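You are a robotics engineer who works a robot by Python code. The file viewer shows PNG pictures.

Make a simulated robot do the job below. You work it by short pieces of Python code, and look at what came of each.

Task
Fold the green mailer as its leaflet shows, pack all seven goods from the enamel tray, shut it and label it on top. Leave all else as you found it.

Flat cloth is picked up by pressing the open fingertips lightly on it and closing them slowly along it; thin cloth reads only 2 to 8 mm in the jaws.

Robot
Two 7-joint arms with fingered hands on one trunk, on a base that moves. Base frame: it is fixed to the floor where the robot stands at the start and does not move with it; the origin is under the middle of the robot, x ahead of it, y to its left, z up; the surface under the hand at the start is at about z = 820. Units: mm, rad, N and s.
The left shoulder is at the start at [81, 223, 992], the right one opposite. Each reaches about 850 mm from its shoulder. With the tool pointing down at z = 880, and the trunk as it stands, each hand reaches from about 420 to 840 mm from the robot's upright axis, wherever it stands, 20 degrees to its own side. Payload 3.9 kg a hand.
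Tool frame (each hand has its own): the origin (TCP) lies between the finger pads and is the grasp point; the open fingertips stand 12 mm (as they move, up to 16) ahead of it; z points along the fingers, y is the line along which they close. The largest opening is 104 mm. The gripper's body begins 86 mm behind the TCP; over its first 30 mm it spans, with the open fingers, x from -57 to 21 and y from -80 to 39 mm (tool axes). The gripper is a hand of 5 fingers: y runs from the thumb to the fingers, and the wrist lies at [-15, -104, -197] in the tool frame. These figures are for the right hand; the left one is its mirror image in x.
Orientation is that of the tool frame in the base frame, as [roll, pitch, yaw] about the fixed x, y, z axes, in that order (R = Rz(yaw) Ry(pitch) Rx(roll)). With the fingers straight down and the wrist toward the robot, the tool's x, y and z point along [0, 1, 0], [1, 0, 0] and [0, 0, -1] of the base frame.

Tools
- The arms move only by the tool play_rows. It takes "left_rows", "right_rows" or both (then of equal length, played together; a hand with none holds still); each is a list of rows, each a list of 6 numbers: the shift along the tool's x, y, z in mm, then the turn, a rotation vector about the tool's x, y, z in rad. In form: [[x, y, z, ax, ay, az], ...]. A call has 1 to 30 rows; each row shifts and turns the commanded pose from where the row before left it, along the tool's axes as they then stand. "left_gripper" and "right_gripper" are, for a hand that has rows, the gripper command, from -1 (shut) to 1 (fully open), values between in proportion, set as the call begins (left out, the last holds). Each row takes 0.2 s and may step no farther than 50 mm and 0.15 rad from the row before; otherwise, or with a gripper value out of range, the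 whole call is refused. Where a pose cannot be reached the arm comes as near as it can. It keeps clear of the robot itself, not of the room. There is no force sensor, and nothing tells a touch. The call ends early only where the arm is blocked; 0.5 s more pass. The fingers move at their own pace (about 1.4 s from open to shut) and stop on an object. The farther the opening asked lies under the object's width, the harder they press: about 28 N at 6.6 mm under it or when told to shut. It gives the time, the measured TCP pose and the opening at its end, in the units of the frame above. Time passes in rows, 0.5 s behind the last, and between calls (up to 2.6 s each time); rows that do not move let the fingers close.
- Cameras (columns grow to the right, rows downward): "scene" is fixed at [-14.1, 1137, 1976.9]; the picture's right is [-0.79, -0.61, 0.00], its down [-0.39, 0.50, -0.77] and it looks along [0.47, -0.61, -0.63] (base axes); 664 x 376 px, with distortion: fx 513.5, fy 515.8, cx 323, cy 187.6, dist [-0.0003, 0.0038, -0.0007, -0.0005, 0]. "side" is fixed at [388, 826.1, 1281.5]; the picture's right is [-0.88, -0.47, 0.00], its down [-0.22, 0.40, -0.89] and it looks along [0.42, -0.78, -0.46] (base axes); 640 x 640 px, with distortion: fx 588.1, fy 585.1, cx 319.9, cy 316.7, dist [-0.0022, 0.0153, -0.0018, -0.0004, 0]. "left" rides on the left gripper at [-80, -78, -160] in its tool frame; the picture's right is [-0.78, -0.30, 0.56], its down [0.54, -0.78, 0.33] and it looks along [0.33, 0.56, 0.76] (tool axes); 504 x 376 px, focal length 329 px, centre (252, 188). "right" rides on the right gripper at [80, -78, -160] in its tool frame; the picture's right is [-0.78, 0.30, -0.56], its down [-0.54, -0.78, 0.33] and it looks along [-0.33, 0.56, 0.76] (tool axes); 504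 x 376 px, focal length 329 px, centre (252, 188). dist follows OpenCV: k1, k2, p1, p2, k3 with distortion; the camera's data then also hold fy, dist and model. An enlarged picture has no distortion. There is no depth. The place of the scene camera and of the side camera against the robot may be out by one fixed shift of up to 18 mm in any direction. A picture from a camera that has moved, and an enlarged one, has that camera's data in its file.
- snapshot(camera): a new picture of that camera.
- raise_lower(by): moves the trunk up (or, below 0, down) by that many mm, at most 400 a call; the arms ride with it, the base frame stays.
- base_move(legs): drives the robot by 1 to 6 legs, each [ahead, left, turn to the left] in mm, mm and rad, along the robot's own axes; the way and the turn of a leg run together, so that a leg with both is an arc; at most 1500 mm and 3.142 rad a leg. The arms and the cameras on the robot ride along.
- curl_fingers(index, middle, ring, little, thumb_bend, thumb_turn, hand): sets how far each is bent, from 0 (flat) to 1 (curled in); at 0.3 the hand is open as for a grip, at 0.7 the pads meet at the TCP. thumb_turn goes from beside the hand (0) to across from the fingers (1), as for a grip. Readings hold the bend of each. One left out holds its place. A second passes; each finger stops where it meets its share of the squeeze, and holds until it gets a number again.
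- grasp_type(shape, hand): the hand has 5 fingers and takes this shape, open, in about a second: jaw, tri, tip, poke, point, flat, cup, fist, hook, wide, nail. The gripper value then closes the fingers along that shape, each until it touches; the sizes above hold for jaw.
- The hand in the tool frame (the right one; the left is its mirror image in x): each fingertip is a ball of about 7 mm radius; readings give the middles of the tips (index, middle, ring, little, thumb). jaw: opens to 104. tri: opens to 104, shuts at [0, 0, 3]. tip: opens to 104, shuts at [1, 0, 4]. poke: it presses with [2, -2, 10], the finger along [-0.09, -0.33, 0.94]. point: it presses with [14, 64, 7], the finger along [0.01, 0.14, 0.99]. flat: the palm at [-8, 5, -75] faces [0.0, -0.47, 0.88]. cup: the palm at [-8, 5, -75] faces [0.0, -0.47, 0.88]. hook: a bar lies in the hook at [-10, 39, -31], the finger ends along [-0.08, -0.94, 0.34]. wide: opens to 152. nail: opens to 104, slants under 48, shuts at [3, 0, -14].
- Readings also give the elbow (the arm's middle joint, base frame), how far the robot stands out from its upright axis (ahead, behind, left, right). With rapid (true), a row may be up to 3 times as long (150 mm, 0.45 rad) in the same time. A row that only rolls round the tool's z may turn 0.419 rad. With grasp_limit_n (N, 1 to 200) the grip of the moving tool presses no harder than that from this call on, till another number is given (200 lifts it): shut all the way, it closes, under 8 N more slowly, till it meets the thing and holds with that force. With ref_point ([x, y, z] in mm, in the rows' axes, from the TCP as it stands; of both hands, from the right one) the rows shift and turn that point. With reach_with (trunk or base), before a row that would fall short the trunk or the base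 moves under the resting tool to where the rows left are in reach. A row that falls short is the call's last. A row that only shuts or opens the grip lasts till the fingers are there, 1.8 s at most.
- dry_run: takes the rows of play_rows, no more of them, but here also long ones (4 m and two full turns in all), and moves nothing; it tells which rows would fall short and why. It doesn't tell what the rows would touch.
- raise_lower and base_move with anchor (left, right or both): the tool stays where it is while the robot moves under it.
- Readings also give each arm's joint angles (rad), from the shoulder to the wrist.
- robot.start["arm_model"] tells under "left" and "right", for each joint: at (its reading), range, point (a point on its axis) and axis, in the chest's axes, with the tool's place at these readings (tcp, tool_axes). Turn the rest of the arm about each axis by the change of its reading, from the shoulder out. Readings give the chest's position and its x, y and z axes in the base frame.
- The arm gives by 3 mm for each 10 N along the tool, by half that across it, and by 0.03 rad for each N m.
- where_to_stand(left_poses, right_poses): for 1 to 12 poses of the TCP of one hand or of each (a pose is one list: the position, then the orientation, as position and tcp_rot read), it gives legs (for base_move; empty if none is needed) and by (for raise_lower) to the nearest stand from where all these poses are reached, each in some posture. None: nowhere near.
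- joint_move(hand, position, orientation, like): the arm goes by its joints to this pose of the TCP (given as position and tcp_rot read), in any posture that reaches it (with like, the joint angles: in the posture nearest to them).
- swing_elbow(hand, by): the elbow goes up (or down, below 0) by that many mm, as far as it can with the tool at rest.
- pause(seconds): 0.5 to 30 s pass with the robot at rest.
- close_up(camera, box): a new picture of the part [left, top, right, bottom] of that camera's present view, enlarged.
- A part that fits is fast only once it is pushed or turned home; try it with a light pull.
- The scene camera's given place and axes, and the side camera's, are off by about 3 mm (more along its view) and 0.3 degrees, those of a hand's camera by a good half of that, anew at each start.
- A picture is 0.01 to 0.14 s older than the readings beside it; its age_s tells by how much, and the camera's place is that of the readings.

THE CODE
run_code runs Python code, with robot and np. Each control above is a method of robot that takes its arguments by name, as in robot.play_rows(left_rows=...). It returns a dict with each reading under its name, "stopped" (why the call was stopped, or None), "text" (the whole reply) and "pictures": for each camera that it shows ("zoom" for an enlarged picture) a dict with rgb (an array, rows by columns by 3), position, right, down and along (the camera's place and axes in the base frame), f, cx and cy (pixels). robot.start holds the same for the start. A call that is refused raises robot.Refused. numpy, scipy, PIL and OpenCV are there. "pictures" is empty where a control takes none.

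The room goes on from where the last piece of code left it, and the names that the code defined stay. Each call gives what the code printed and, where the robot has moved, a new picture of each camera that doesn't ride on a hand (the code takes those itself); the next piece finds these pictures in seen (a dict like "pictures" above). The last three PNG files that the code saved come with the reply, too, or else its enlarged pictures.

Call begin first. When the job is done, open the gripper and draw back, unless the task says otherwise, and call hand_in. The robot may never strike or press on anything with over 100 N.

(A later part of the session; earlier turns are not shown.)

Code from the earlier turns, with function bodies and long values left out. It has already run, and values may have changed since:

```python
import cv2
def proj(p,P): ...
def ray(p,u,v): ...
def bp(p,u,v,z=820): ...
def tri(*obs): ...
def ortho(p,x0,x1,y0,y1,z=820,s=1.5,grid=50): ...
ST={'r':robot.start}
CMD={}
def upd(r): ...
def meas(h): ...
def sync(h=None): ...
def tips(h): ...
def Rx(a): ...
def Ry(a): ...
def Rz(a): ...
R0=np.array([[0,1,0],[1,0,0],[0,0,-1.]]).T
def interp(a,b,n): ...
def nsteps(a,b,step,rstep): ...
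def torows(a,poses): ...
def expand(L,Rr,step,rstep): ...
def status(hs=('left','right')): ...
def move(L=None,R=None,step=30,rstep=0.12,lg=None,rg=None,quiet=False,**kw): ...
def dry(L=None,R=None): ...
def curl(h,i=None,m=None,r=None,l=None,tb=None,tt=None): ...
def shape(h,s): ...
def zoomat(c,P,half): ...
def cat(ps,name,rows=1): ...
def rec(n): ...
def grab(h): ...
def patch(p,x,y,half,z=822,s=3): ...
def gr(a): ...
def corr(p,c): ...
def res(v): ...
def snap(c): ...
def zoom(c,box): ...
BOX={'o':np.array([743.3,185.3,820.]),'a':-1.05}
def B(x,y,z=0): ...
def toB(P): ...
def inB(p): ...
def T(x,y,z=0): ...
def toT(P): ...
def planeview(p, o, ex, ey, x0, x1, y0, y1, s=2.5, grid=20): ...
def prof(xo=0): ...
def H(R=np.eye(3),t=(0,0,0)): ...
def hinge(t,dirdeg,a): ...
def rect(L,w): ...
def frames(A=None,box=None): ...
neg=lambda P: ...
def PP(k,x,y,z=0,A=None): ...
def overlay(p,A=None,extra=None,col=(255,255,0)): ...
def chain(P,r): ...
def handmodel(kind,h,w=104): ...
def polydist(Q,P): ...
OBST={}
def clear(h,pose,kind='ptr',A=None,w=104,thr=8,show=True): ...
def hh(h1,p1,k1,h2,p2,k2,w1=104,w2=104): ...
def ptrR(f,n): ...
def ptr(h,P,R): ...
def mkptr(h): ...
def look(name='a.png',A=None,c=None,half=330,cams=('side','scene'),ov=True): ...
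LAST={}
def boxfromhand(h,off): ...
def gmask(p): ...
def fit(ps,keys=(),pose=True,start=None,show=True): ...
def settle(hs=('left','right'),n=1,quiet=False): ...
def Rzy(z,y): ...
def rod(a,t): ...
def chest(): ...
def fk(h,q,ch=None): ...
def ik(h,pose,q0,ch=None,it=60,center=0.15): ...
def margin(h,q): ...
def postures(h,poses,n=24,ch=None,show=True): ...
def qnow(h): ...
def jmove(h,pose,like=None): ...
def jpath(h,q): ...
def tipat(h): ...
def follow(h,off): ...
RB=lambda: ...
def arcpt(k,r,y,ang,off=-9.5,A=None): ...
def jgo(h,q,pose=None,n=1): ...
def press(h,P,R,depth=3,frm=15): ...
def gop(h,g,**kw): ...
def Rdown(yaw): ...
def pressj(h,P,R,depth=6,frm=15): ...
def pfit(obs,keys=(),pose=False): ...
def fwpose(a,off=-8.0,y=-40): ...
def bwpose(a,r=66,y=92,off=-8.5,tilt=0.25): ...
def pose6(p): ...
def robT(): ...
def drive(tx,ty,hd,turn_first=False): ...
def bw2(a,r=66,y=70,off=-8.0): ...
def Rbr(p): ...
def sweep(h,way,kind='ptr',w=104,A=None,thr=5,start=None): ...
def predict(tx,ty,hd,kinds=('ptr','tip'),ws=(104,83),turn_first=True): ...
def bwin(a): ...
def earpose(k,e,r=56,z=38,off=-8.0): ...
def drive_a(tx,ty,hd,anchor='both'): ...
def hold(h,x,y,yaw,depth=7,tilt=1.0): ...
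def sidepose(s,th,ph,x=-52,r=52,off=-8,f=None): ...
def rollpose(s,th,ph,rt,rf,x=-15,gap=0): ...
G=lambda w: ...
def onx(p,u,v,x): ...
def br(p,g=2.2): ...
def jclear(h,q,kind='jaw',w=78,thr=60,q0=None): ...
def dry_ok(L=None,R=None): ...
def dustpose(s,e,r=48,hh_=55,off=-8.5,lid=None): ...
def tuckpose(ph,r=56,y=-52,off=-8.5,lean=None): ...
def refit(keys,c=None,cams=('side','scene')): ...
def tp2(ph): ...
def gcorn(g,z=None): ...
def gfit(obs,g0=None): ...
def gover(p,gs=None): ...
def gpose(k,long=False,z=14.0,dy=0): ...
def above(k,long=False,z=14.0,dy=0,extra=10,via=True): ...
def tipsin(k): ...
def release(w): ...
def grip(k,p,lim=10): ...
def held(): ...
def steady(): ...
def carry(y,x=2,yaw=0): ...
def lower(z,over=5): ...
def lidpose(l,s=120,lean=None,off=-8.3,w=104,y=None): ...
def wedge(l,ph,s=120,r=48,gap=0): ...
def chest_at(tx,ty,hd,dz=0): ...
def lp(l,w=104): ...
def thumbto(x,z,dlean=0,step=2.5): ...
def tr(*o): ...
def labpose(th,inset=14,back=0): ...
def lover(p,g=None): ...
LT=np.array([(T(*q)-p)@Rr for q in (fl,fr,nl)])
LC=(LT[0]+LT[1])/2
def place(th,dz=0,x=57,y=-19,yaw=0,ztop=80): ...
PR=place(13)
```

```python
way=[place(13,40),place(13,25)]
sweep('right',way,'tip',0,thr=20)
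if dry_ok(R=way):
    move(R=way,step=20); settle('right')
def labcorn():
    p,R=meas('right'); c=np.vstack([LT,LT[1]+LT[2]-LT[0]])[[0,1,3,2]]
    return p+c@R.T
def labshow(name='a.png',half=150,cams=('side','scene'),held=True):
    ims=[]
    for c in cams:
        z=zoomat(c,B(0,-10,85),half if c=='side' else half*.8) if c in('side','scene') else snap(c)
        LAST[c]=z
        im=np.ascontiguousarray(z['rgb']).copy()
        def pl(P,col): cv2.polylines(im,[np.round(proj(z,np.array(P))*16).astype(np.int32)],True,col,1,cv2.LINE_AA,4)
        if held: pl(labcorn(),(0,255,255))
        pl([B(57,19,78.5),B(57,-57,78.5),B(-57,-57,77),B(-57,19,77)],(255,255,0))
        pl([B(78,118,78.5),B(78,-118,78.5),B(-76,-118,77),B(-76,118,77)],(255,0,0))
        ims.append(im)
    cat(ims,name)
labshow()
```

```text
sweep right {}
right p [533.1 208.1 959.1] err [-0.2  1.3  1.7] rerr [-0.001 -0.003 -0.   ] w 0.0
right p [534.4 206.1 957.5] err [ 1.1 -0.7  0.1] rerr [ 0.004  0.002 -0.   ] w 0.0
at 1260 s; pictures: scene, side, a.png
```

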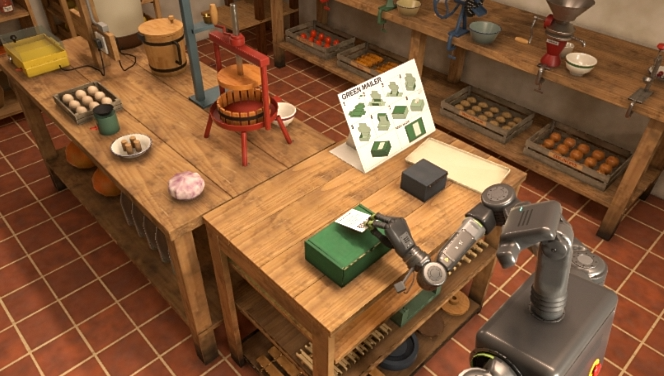

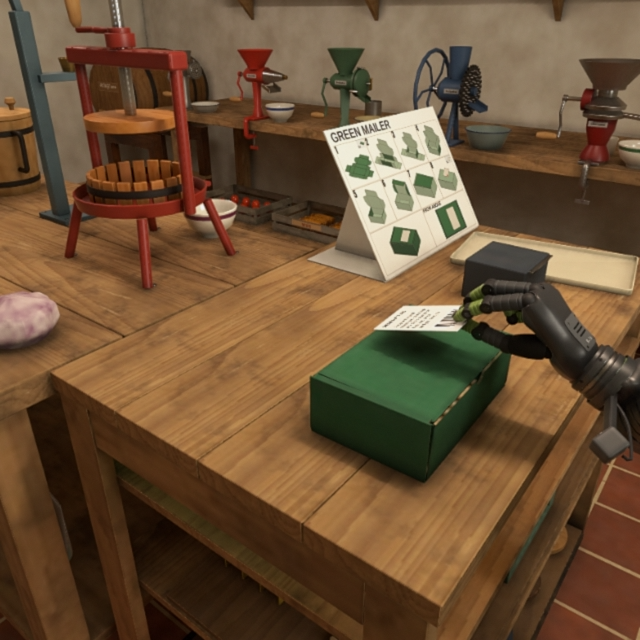

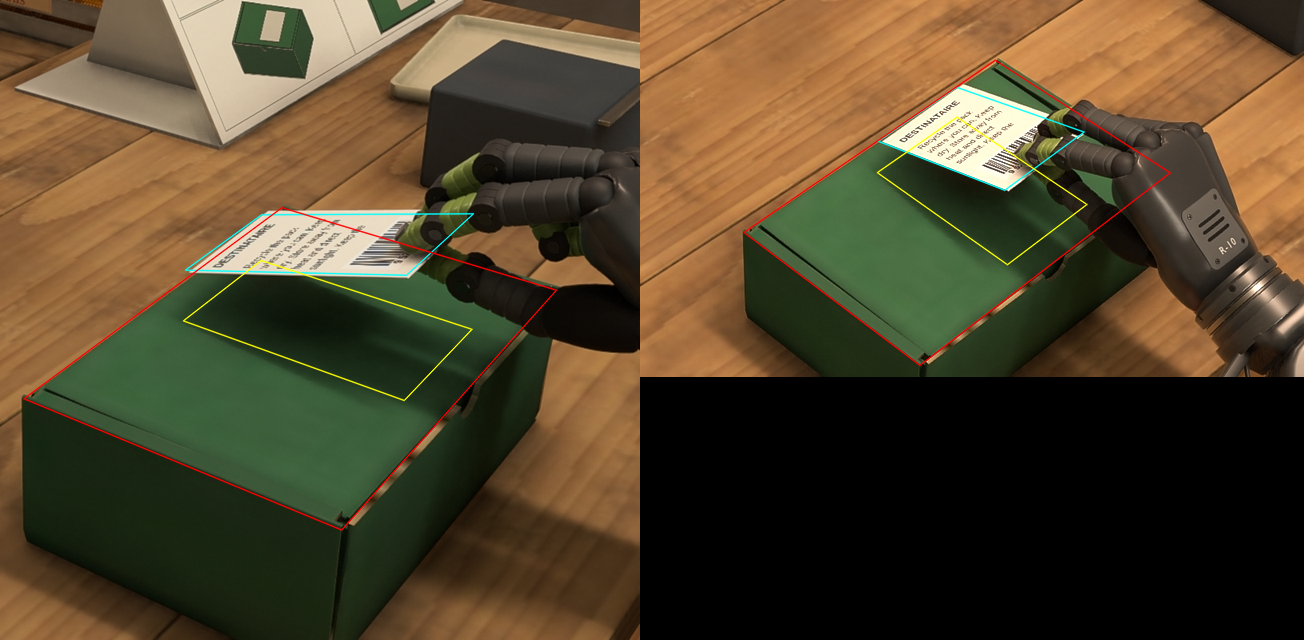

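```python
s,c=LAST['side'],LAST['scene']
for a,b in [((188,269),(240,141)),((266,211),(324,85)),((409,277),(369,191))]:
    t=tr((s,*a),(c,*b)); print(toB(T(*t)).round(1))
print(toB(labcorn()).round(1))
RL=RB()@ptrR((.35,-.6,-.7),(0,0,1))
wayL=[(T(-20,300,190),CMD['left'][1]),ptr('left',B(30,120,170),RL),ptr('left',B(44,30,150),RL)]
sweep('left',wayL,'ptr',thr=25)
print([hh('left',w,'ptr','right',CMD['right'],'tip',104,12) for w in wayL])
if dry_ok(L=wayL):
    move(L=wayL); settle('left')
labshow(cams=('side','left'))
```

```text
[ 56.1  17.7 106.1]
[ 58.2 -63.3 103.1]
[-51.8  15.8 135.3]
[[ 57.6  18.2 105.6]
 [ 58.6 -57.1 104.2]
 [-50.5 -55.5 137. ]
 [-51.5  19.8 138.4]]
sweep left {}
[397, 141, 82]
left p [599.6 339.  959.5] err [-2.2 -0.1  0.8] rerr [ 0.    -0.001  0.004] w 50.5
left p [602.2 339.2 958.3] err [ 0.4  0.1 -0.4] rerr [ 0.001  0.003 -0.005] w 50.5
at 1266 s; pictures: scene, side, a.png
```

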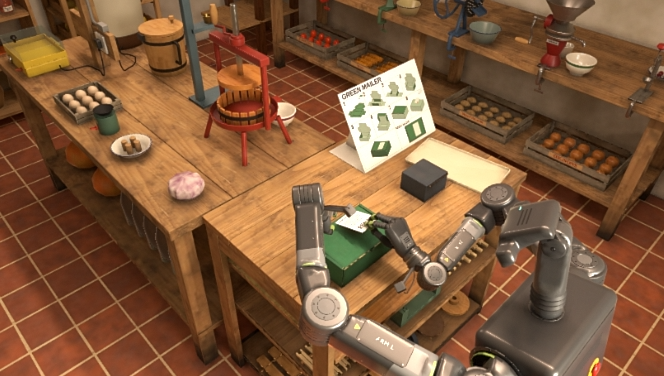

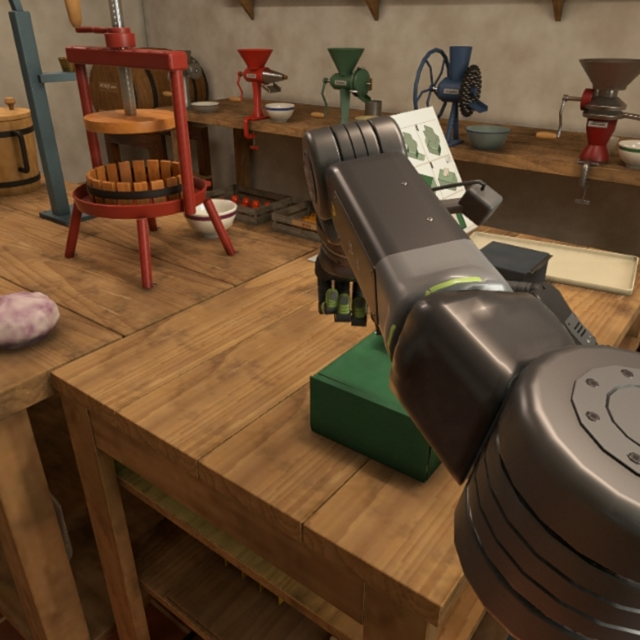

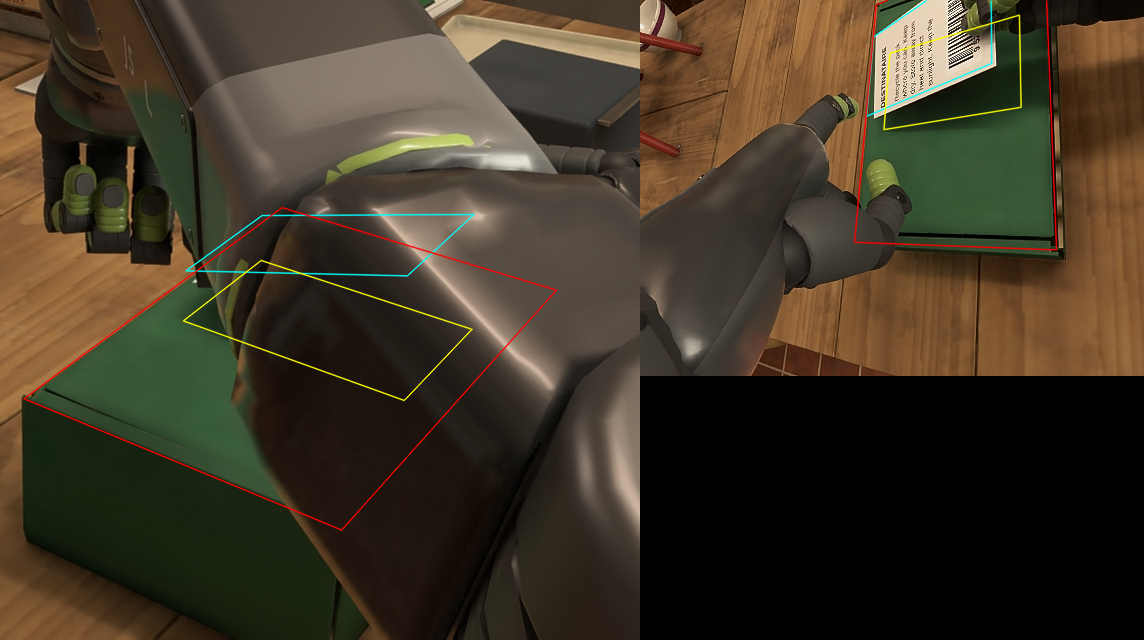

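```python
w=[place(13,6,y=-18.5),place(12,0,y=-18.5)]
if dry_ok(R=w):
    move(R=w[:1],step=10); settle('right'); move(R=w[1:],step=3)
wl=[ptr('left',B(45,-19,125),RL),ptr('left',B(45,-19,102),RL)]
if dry_ok(L=wl):
    move(L=wl,step=15); settle('left')
print(toB(labcorn()).round(1), toB(tips('left')[0]).round(1))
labshow(cams=('scene','left'),half=130)
cat([zoomat('right',B(20,-19,85),100),zoomat('left',B(10,-19,85),100)],'b.png')
```

```text
right p [534.8 205.9 937. ] err [ 1.4 -1.4 -1.4] rerr [ 0.005  0.002 -0.002] w 0.0
right p [533.1 205.8 938.6] err [-0.3 -1.5  0.2] rerr [-0.001 -0.003  0.009] w 0.0
right p [532.1 207.2 930.6] err [-0.7 -0.1 -0. ] rerr [-0.001  0.003  0.009] w 0.0
left p [600.2 291.7 908.9] err [ 4.1  1.3 -1.8] rerr [ 0.001  0.004 -0.005] w 50.5
left p [595.4 289.8 910.8] err [-0.7 -0.6  0.1] rerr [ 0.001  0.003 -0.005] w 50.5
[[ 55.3  19.2  80.1]
 [ 56.9 -56.2  79.1]
 [-52.7 -55.2 110.2]
 [-54.3  20.1 111.2]] [ 44.9 -19.  100.7]
at 1271 s; pictures: scene, side, a.png, b.png
```

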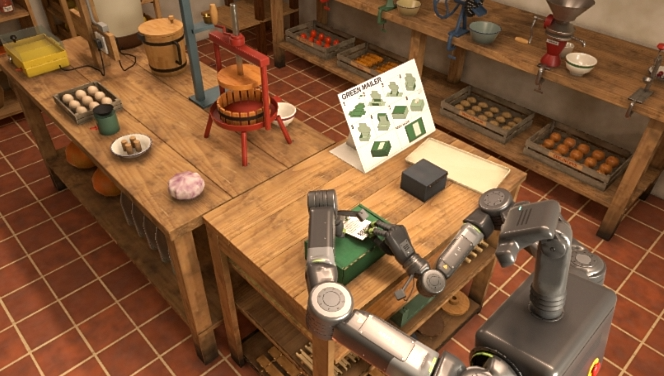

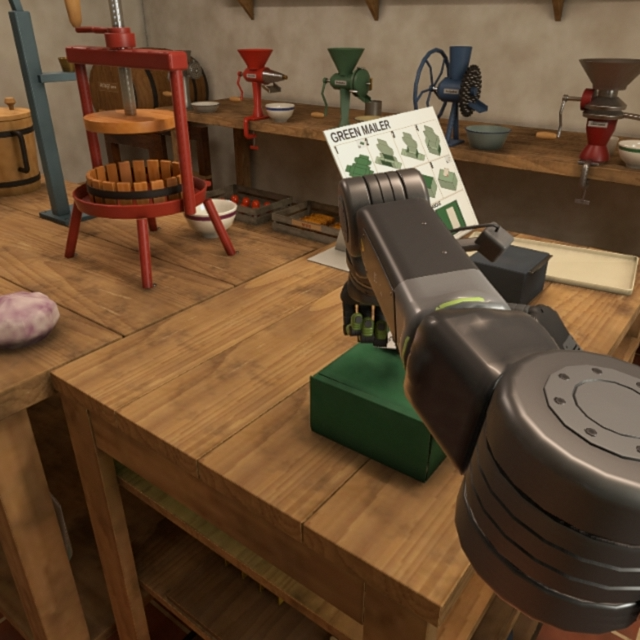

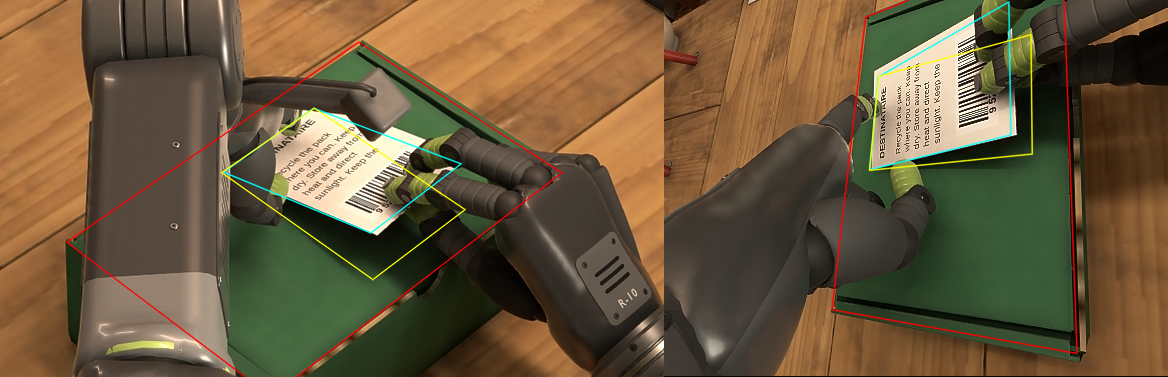

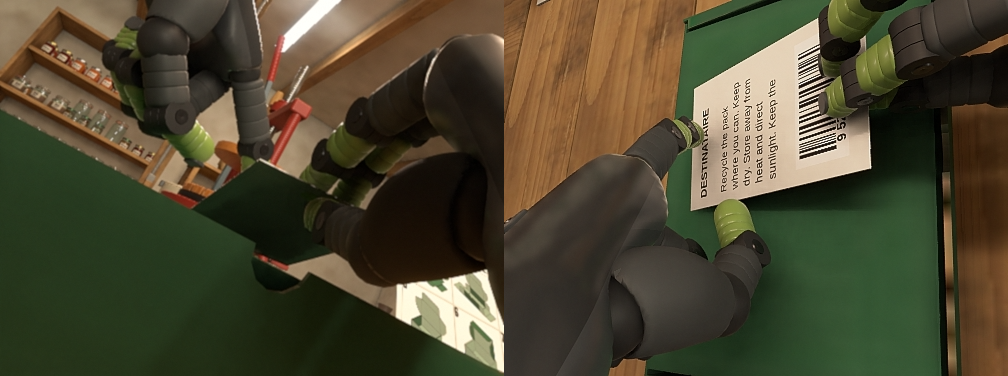

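```python
move(R=[place(12,-1.5,x=57.5,y=-18.5)],step=3)
move(L=[ptr('left',B(46,-19,86),RL)],step=4)
print(toB(labcorn()).round(1), toB(tips('left')[0]).round(1), ST['r']['left_bend'])
labshow(cams=('scene','left'),half=130)
cat([zoomat('left',B(10,-19,85),80)],'b.png')
```

```text
right p [531.9 205.5 928.8] err [-1.4 -1.8 -0.3] rerr [-0.     0.004  0.007] w 0.0
left p [595.8 288.9 898.4] err [-1.3 -1.4  3.7] rerr [-0.013 -0.005 -0.002] w 51.6
[[ 55.2  17.9  78.3]
 [ 56.8 -57.5  77.3]
 [-52.8 -56.6 108.3]
 [-54.4  18.8 109.4]] [ 44.8 -21.5  90.3] [0.0, 1.0, 0.99, 1.0, 0.98, 0.87]
at 1273 s; pictures: scene, side, a.png, b.png
```

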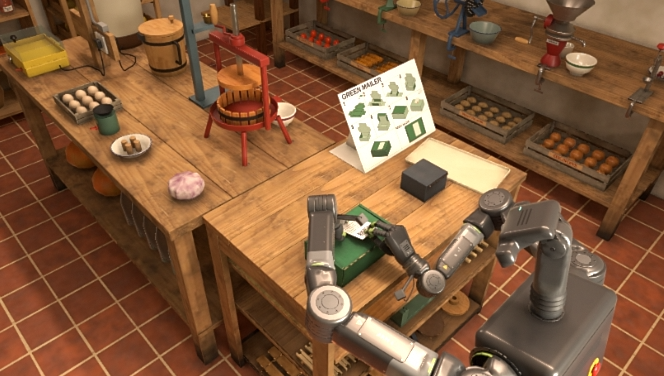

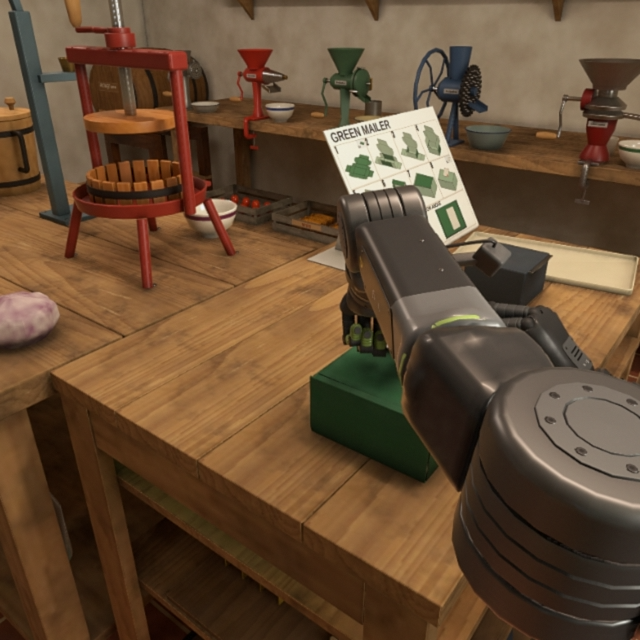

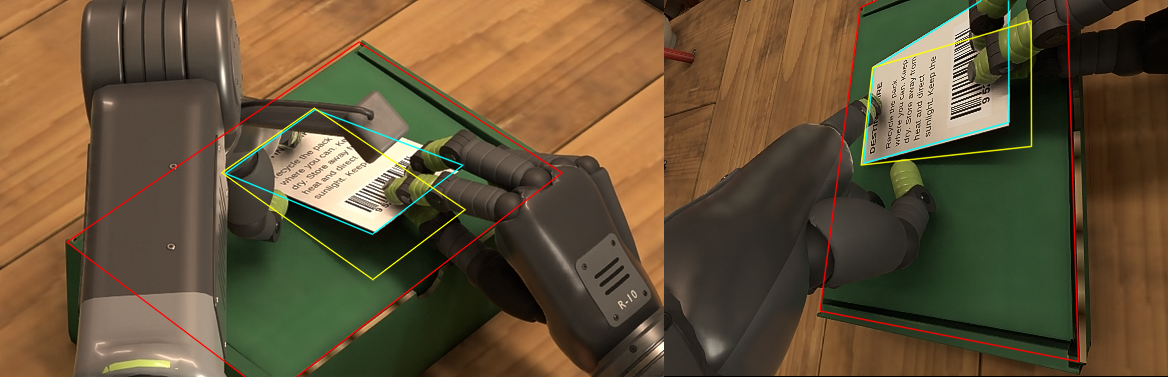

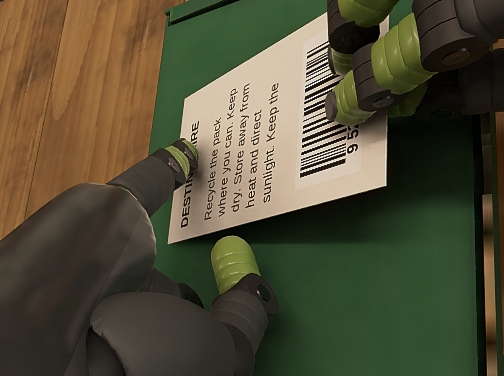

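```python
print(G(10))
gop('right',G(10)); status(['right'])
p0,Rr=CMD['right']
w=[(p0+RB()@np.array([-14,0,0]),Rr),(p0+RB()@np.array([-30,0,2]),Rr)]
sweep('right',w,'tip',10,thr=10)
i1=zoomat('left',B(10,-19,85),90)
move(R=w[:1],step=3)
i2=zoomat('left',B(10,-19,85),90)
move(R=w[1:],step=3)
print(toB(tips('left')[0]).round(1), ST['r']['left_bend'])
cat([i1,i2,zoomat('left',B(10,-19,85),90)],'b.png')
labshow(cams=('scene','left'),half=130,held=False)
```

```text
-0.8076923076923077
right p [532.  205.5 928.6] err [-1.3 -1.8 -0.5] rerr [-0.001  0.002  0.008] w 11.2
sweep right {('thumb', 'fw'): (4, 0), ('thumb', 'tuck'): (6, 0), ('thumb', 'lid'): (6, 0)}
right p [516.7 206.9 931.3] err [-2.8 -2.3  2.2] rerr [-0.001  0.002  0.008] w 10.0
right p [501.1 210.7 929.7] err [-2.5 -0.7 -1.4] rerr [-0.     0.005  0.008] w 8.2
[ 45.3 -22.   89.7] [0.0, 1.0, 0.99, 1.0, 0.98, 0.87]
at 1278 s; pictures: scene, side, b.png, a.png
```

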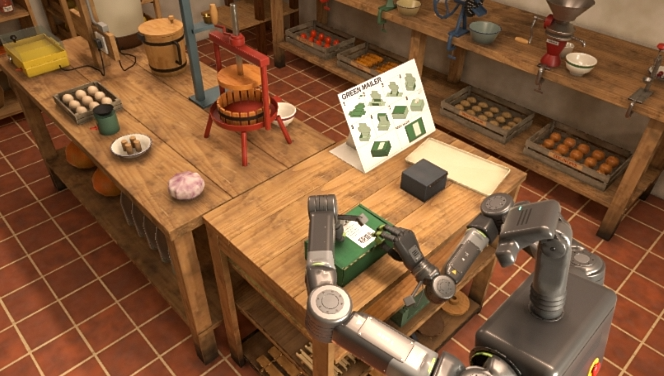

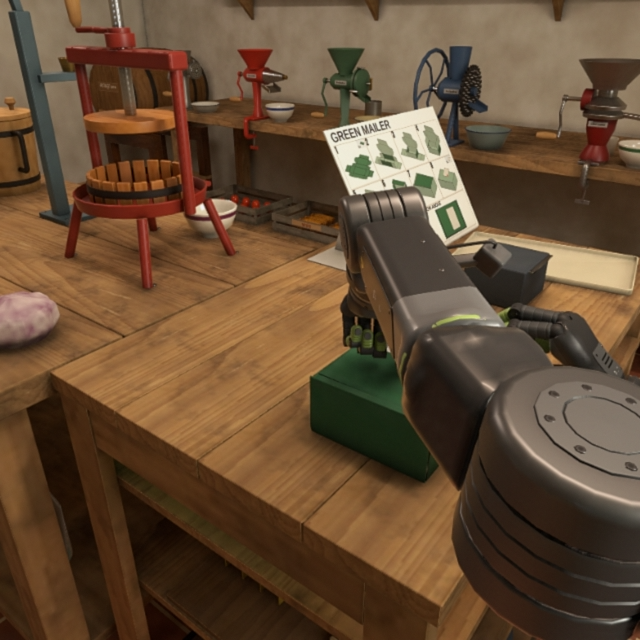

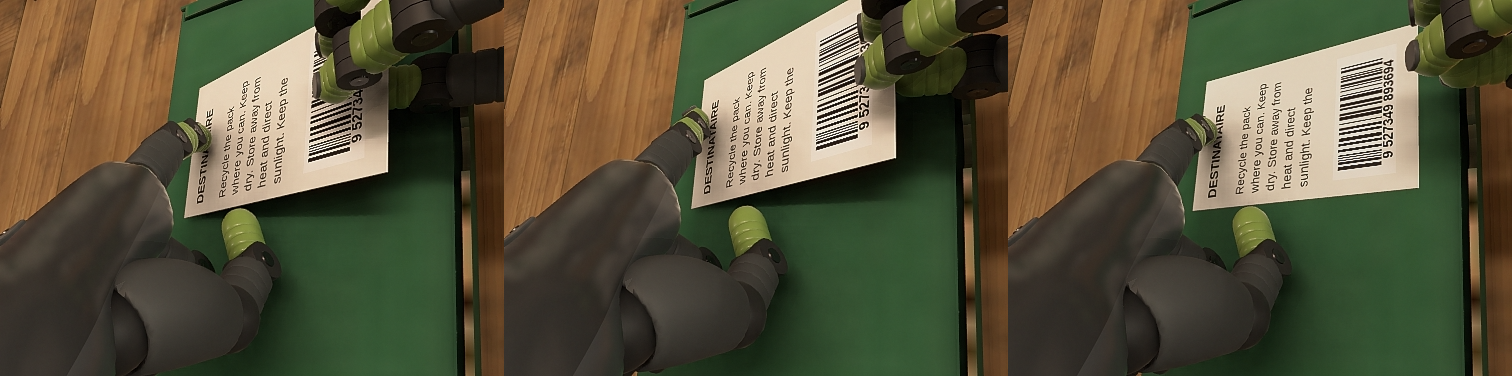

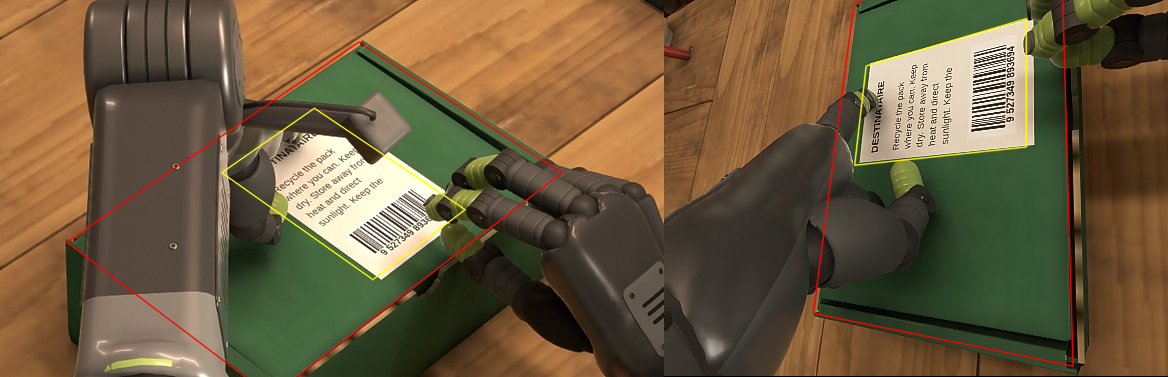

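```python
p0,Rr=CMD['right']
w=[(p0+RB()@np.array([-30,0,15]),Rr),(p0+RB()@np.array([-40,-130,50]),Rr)]
sweep('right',w,'tip',10,thr=10)
if dry_ok(R=w): move(R=w,step=20)
def ppress(x,y,depth=5,wait=3):
    zl=77.2+x*0.017+7.5
    P=lambda dz:ptr('left',B(x,y,zl+dz),RL)
    move(L=[P(12)],step=20,quiet=True); settle('left',quiet=True)
    move(L=[P(-depth)]+[P(-depth)]*wait,step=5,quiet=True)
    print((x,y),'tip',toB(tips('left')[0]).round(1),'thumb',toB(tips('left')[4]).round(1),'err',(meas('left')[0]-CMD['left'][0]).round(1),ST['r']['left_bend'][0])
    im=zoomat('left',B(0,-19,80),110)
    move(L=[P(12)],step=8,quiet=True)
    return im
move(L=[ptr('left',B(46,-19,100),RL)],step=5)
ims=[ppress(0,-19)]
ims.append(zoomat('left',B(0,-19,80),110))
cat(ims,'b.png')
```

```text
sweep right {}
right p [445.4  87.5 980.2] err [-0.8 -0.6 -0.9] rerr [0.    0.004 0.012] w 8.2
left p [594.6 288.5 909.1] err [-2.5 -1.8  0.4] rerr [-0.001 -0.001  0.   ] w 50.9
(0, -19) tip [  5.5 -22.6  85.4] thumb [-35.   33.5  91.8] err [ 2.5 -0.3  1. ] 0.0
at 1287 s; pictures: scene, side, b.png
```

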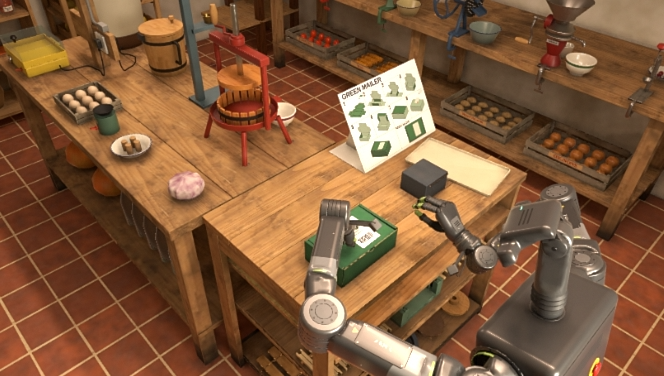

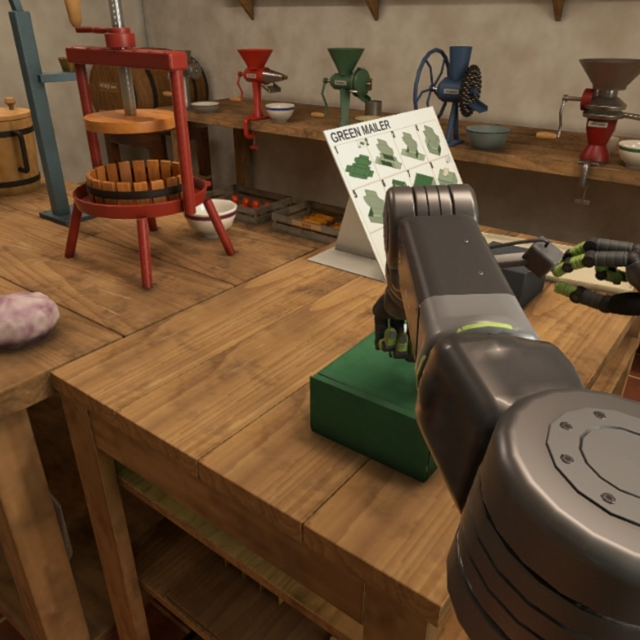

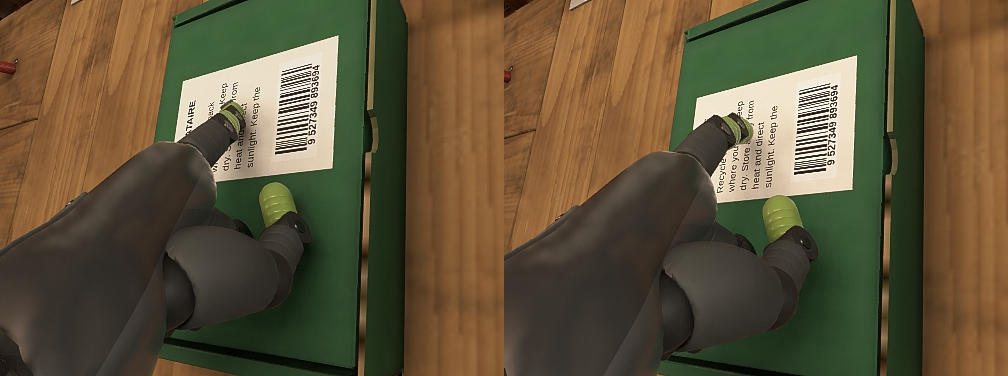

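```python
RD=Rdown(-45)
w=[(CMD['left'][0]+[0,0,70],CMD['left'][1]),(B(0,-19,170),RD)]
sweep('left',w,'ptr',thr=25)
if dry_ok(L=w):
    move(L=w)
    shape('left','jaw'); gop('left',-1,grasp_limit_n=20); gop('left',-1)
    settle('left')
print(ST['r']['left_fingertips'], ST['r']['left_bend'], ST['r']['left_joint angles'])
labshow(cams=('scene','left'),half=130,held=False)
```

```text
sweep left {('index', 'lid'): (22, 0)}
left p [577.8 200.2 990.8] err [-0.4 -0.3  0.8] rerr [ 0.005 -0.001  0.004] w 50.6
left p [579.6 201.  990.5] err [1.4 0.5 0.5] rerr [ 0.002 -0.004 -0.   ] w 0.0
[[-4.4, 5.3, 4.0], [11.7, 3.3, 4.3], [26.8, 3.1, 0.8], [43.0, 5.8, -12.1], [2.9, 0.0, 0.6]] [0.7, 0.71, 0.71, 0.71, 0.72, 1.0] [2.039, 0.169, -1.555, 1.105, 1.665, -1.117, 0.208]
at 1295 s; pictures: scene, side, a.png
```

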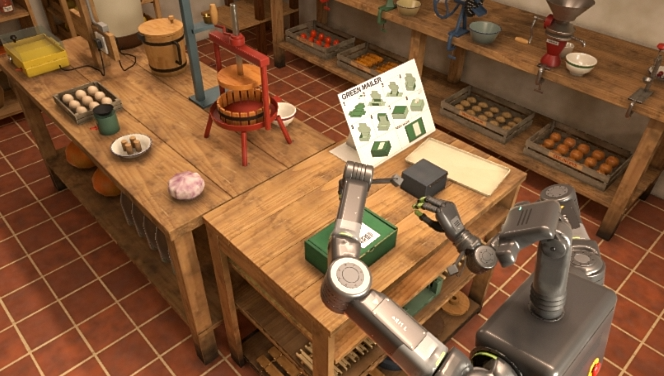

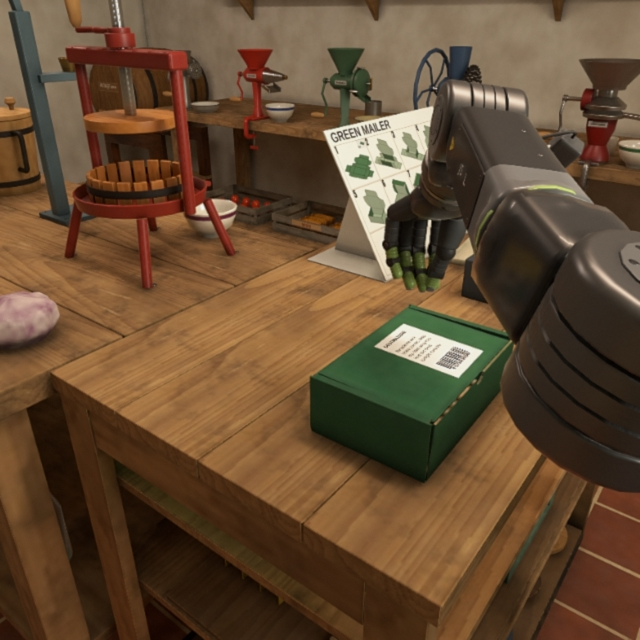

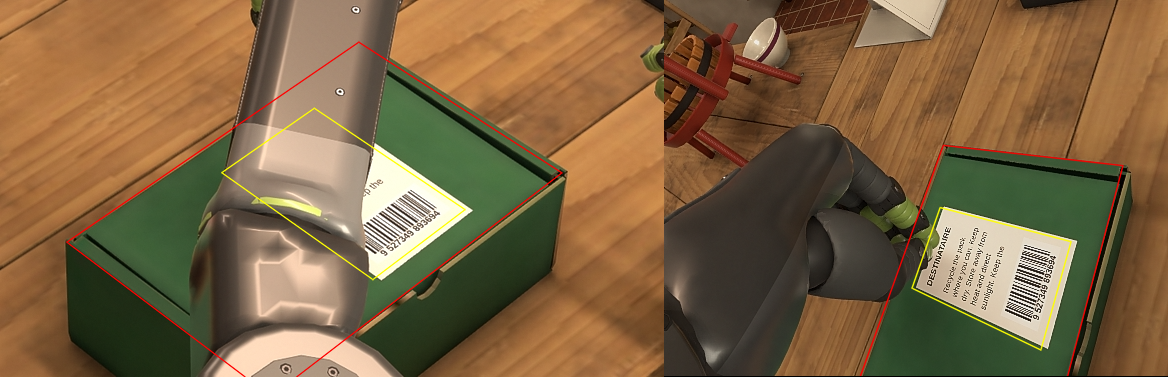

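```python
L0=zoomat('side',B(0,-19,78),110)
def jpress(x,y,depth=4,wait=4,pic=False):
    zl=77.2+x*0.017+12
    off=RD@np.array([4,4,0.])
    P=lambda dz:(B(x,y,zl+dz)-off,RD)
    move(L=[P(10)],step=25,quiet=True); settle('left',quiet=True)
    move(L=[P(0),P(-depth)]+[P(-depth)]*wait,step=4,quiet=True)
    print((x,y),'tips',toB(tips('left')[[0,1,4]]).round(1).tolist(),'err',(meas('left')[0]-CMD['left'][0]).round(1),ST['r']['left_bend'])
    im=zoomat('side',B(0,-19,78),110) if pic else None
    move(L=[P(12)],step=8,quiet=True)
    return im
i1=jpress(0,-19,4,pic=True)
cat([L0,i1,zoomat('side',B(0,-19,78),110)],'b.png')
```

```text
(0, -19) tips [[-4.7, -23.8, 86.8], [6.2, -12.5, 86.2], [-2.3, -16.3, 90.0]] err [1.4 0.5 5.4] [0.7, 0.71, 0.71, 0.71, 0.72, 1.0]
at 1299 s; pictures: scene, side, b.png
```

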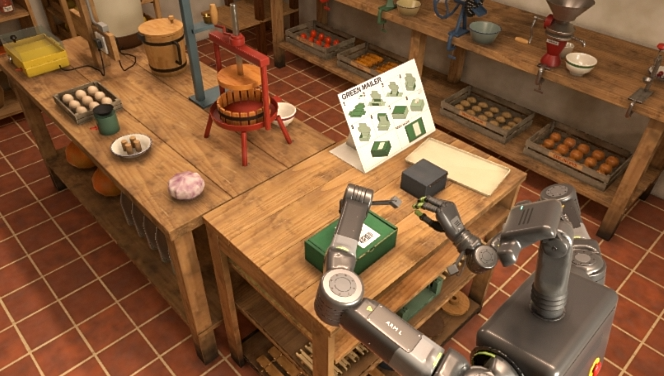

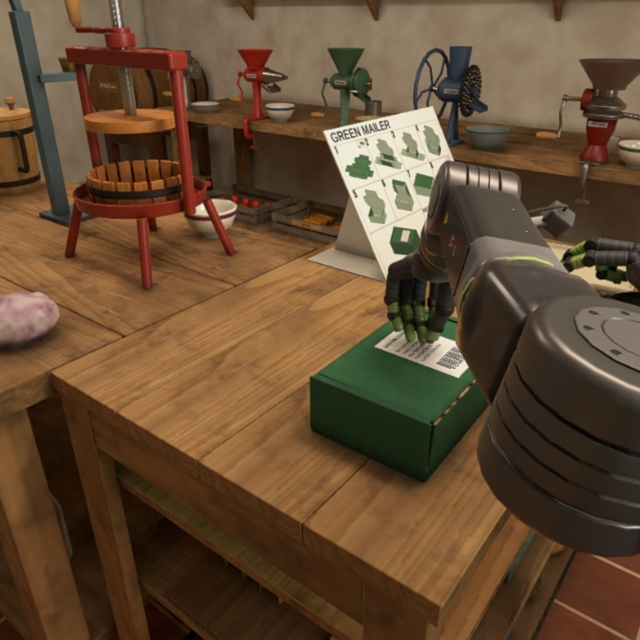

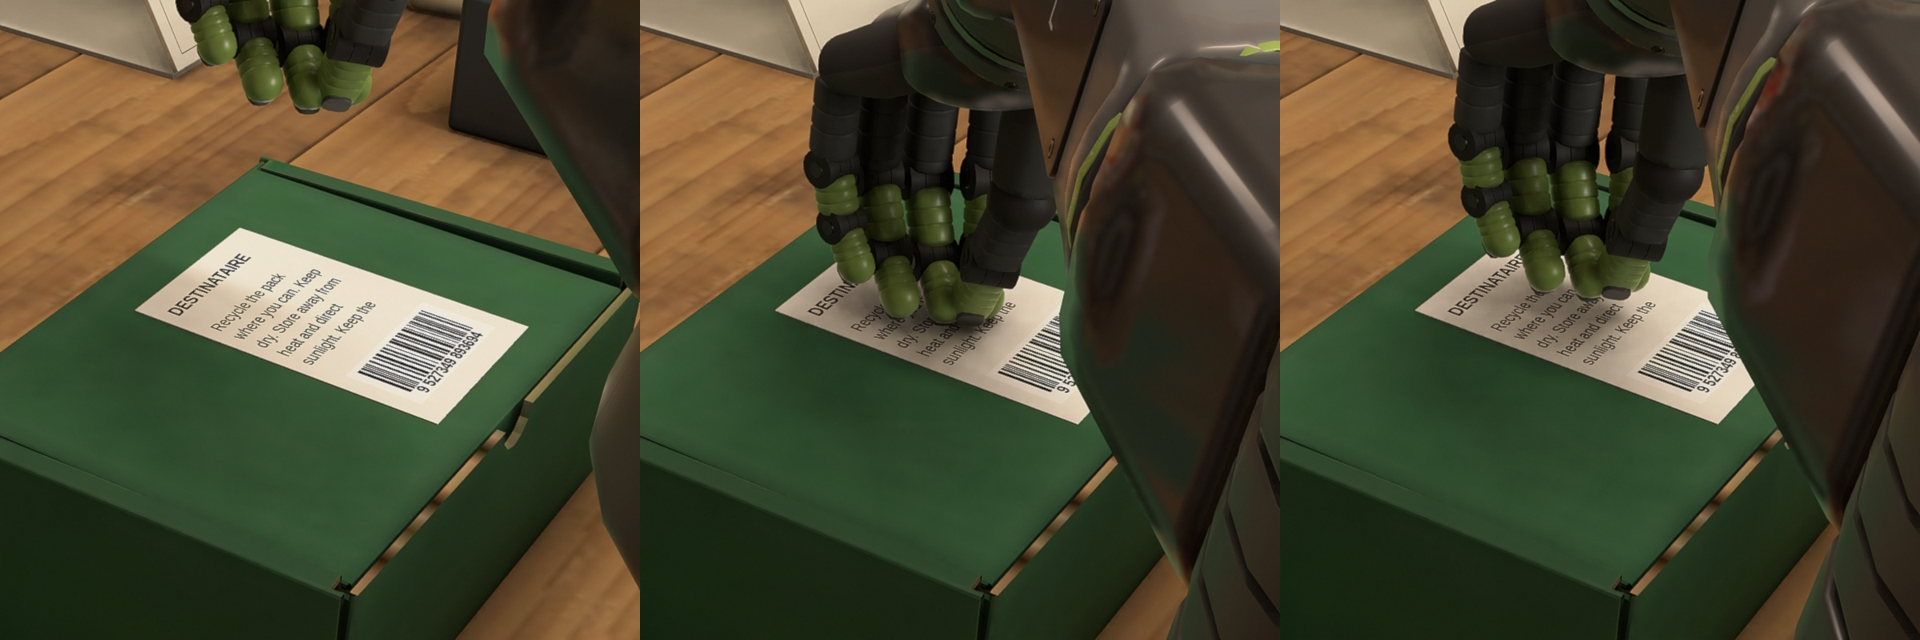

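```python
for x,y in [(41,-19),(41,4),(41,-42),(0,-42),(0,4),(-43,4),(-43,-19),(-43,-42)]:
    jpress(x,y,2.0,wait=3)
move(L=[(B(0,-19,170),RD)])
L1=zoomat('side',B(0,-19,78),110)
cat([L0,L1,zoomat('left',B(0,-19,78),130)],'b.png')
```

```text
(41, -19) tips [[38.9, -25.7, 89.4], [47.9, -13.6, 89.0], [39.3, -17.4, 92.6]] err [ 1.8 -0.7  5.3] [0.7, 0.71, 0.71, 0.71, 0.72, 1.0]
(41, 4) tips [[38.6, -1.6, 88.9], [47.6, 10.6, 88.5], [39.0, 6.7, 92.2]] err [1.7 0.4 4.9] [0.7, 0.71, 0.71, 0.71, 0.72, 1.0]
(41, -42) tips [[37.5, -47.5, 88.7], [46.6, -35.3, 88.2], [38.0, -39.2, 91.9]] err [0.7 0.7 4.6] [0.7, 0.71, 0.71, 0.71, 0.72, 1.0]
(0, -42) tips [[-3.6, -50.8, 86.8], [5.4, -38.6, 86.3], [-3.2, -42.5, 90.1]] err [ 0.1 -2.6  3.5] [0.7, 0.71, 0.71, 0.71, 0.72, 1.0]
(0, 4) tips [[-3.0, -0.6, 87.2], [6.1, 11.6, 86.8], [-2.5, 7.7, 90.5]] err [1.3 1.5 3.9] [0.7, 0.71, 0.71, 0.71, 0.72, 1.0]
(-43, 4) tips [[-45.7, -2.1, 84.2], [-36.6, 9.9, 83.8], [-45.2, 6.1, 87.5]] err [ 1.4 -0.1  1.6] [0.7, 0.71, 0.71, 0.71, 0.72, 1.0]
(-43, -19) tips [[-47.6, -27.5, 86.1], [-38.6, -15.3, 85.7], [-47.2, -19.2, 89.4]] err [-0.9 -2.1  3.5] [0.7, 0.71, 0.71, 0.71, 0.72, 1.0]
(-43, -42) tips [[-47.6, -48.7, 86.0], [-38.6, -36.6, 85.6], [-47.1, -40.5, 89.3]] err [-0.6 -0.4  3.4] [0.7, 0.71, 0.71, 0.71, 0.73, 1.0]
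left p [580.2 199.5 991.4] err [ 2.  -1.   1.4] rerr [ 0.002  0.    -0.002] w 0.0
at 1331 s; pictures: scene, side, b.png
```

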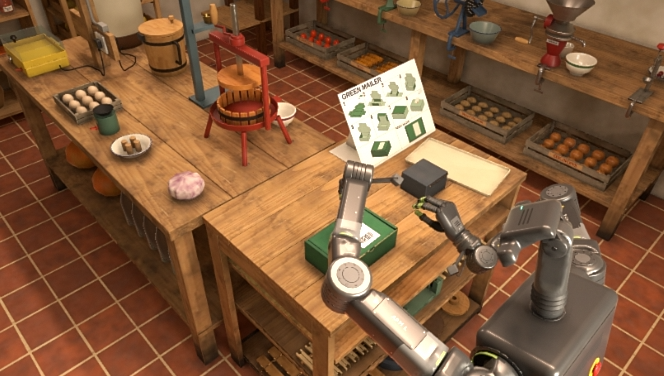

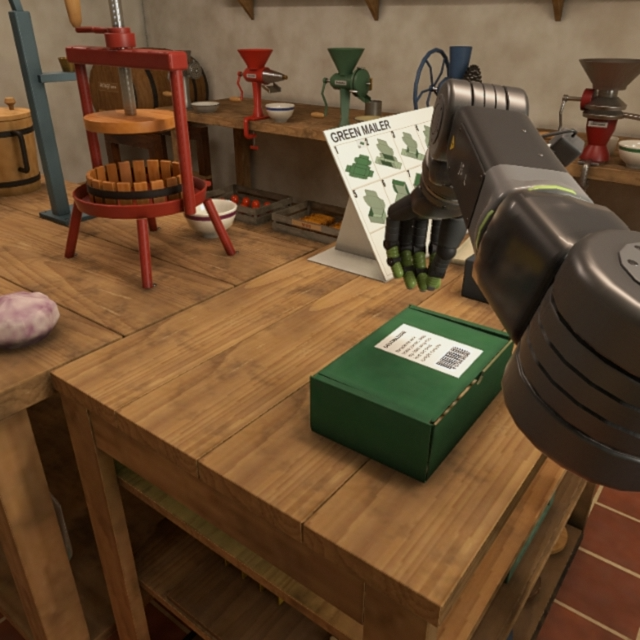

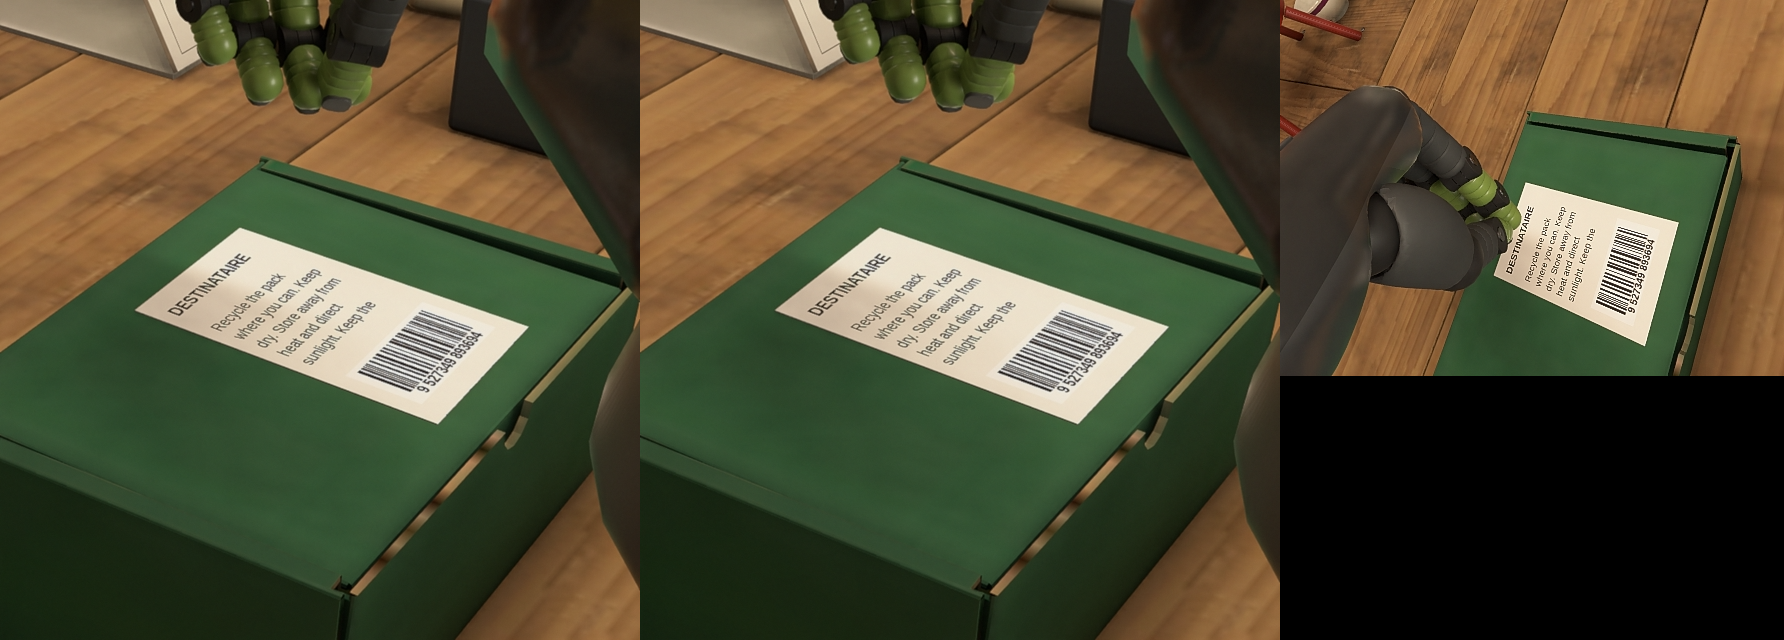

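```python
jpress(-43,4,4.0,wait=3)
off=RD@np.array([4,4,0.])
P=lambda x,y,dz:(B(x,y,77.2+x*.017+12+dz)-off,RD)
move(L=[P(0,-25,10)],quiet=True);settle('left',quiet=True)
move(L=[P(0,-25,0)],step=3);print(toB(tips('left')[[0,1]]).round(1))
move(L=[P(0,-13,0)],step=2);print(toB(tips('left')[[0,1]]).round(1))
move(L=[P(0,-13,15)],step=5,quiet=True);move(L=[(B(0,-19,170),RD)])
L2=zoomat('side',B(0,-19,78),110)
d=np.abs(L2['rgb'].astype(int)-L1['rgb'].astype(int)).clip(0,85).astype(np.uint8)*3
cat([L1,L2,d],'b.png')
```

```text
(-43, 4) tips [[-46.2, 0.3, 85.5], [-37.2, 12.5, 85.1], [-45.7, 8.6, 88.8]] err [1.2 2.4 4.9] [0.7, 0.71, 0.71, 0.71, 0.73, 1.0]
left p [574.7 196.7 911.4] err [3.  1.4 2.2] rerr [ 0.002 -0.001  0.002] w 0.0
[[ -1.3 -29.4  87.5]
 [  7.7 -17.2  87.1]]
left p [574.6 207.1 910.6] err [ 1.2 -0.1  1.4] rerr [-0.004 -0.003 -0.001] w 0.0
[[ -2.9 -19.2  86.7]
 [  6.2  -7.   86.3]]
left p [578.1 202.6 990.8] err [-0.1  2.1  0.8] rerr [-0.    -0.003  0.001] w 0.0
at 1341 s; pictures: scene, side, b.png
```

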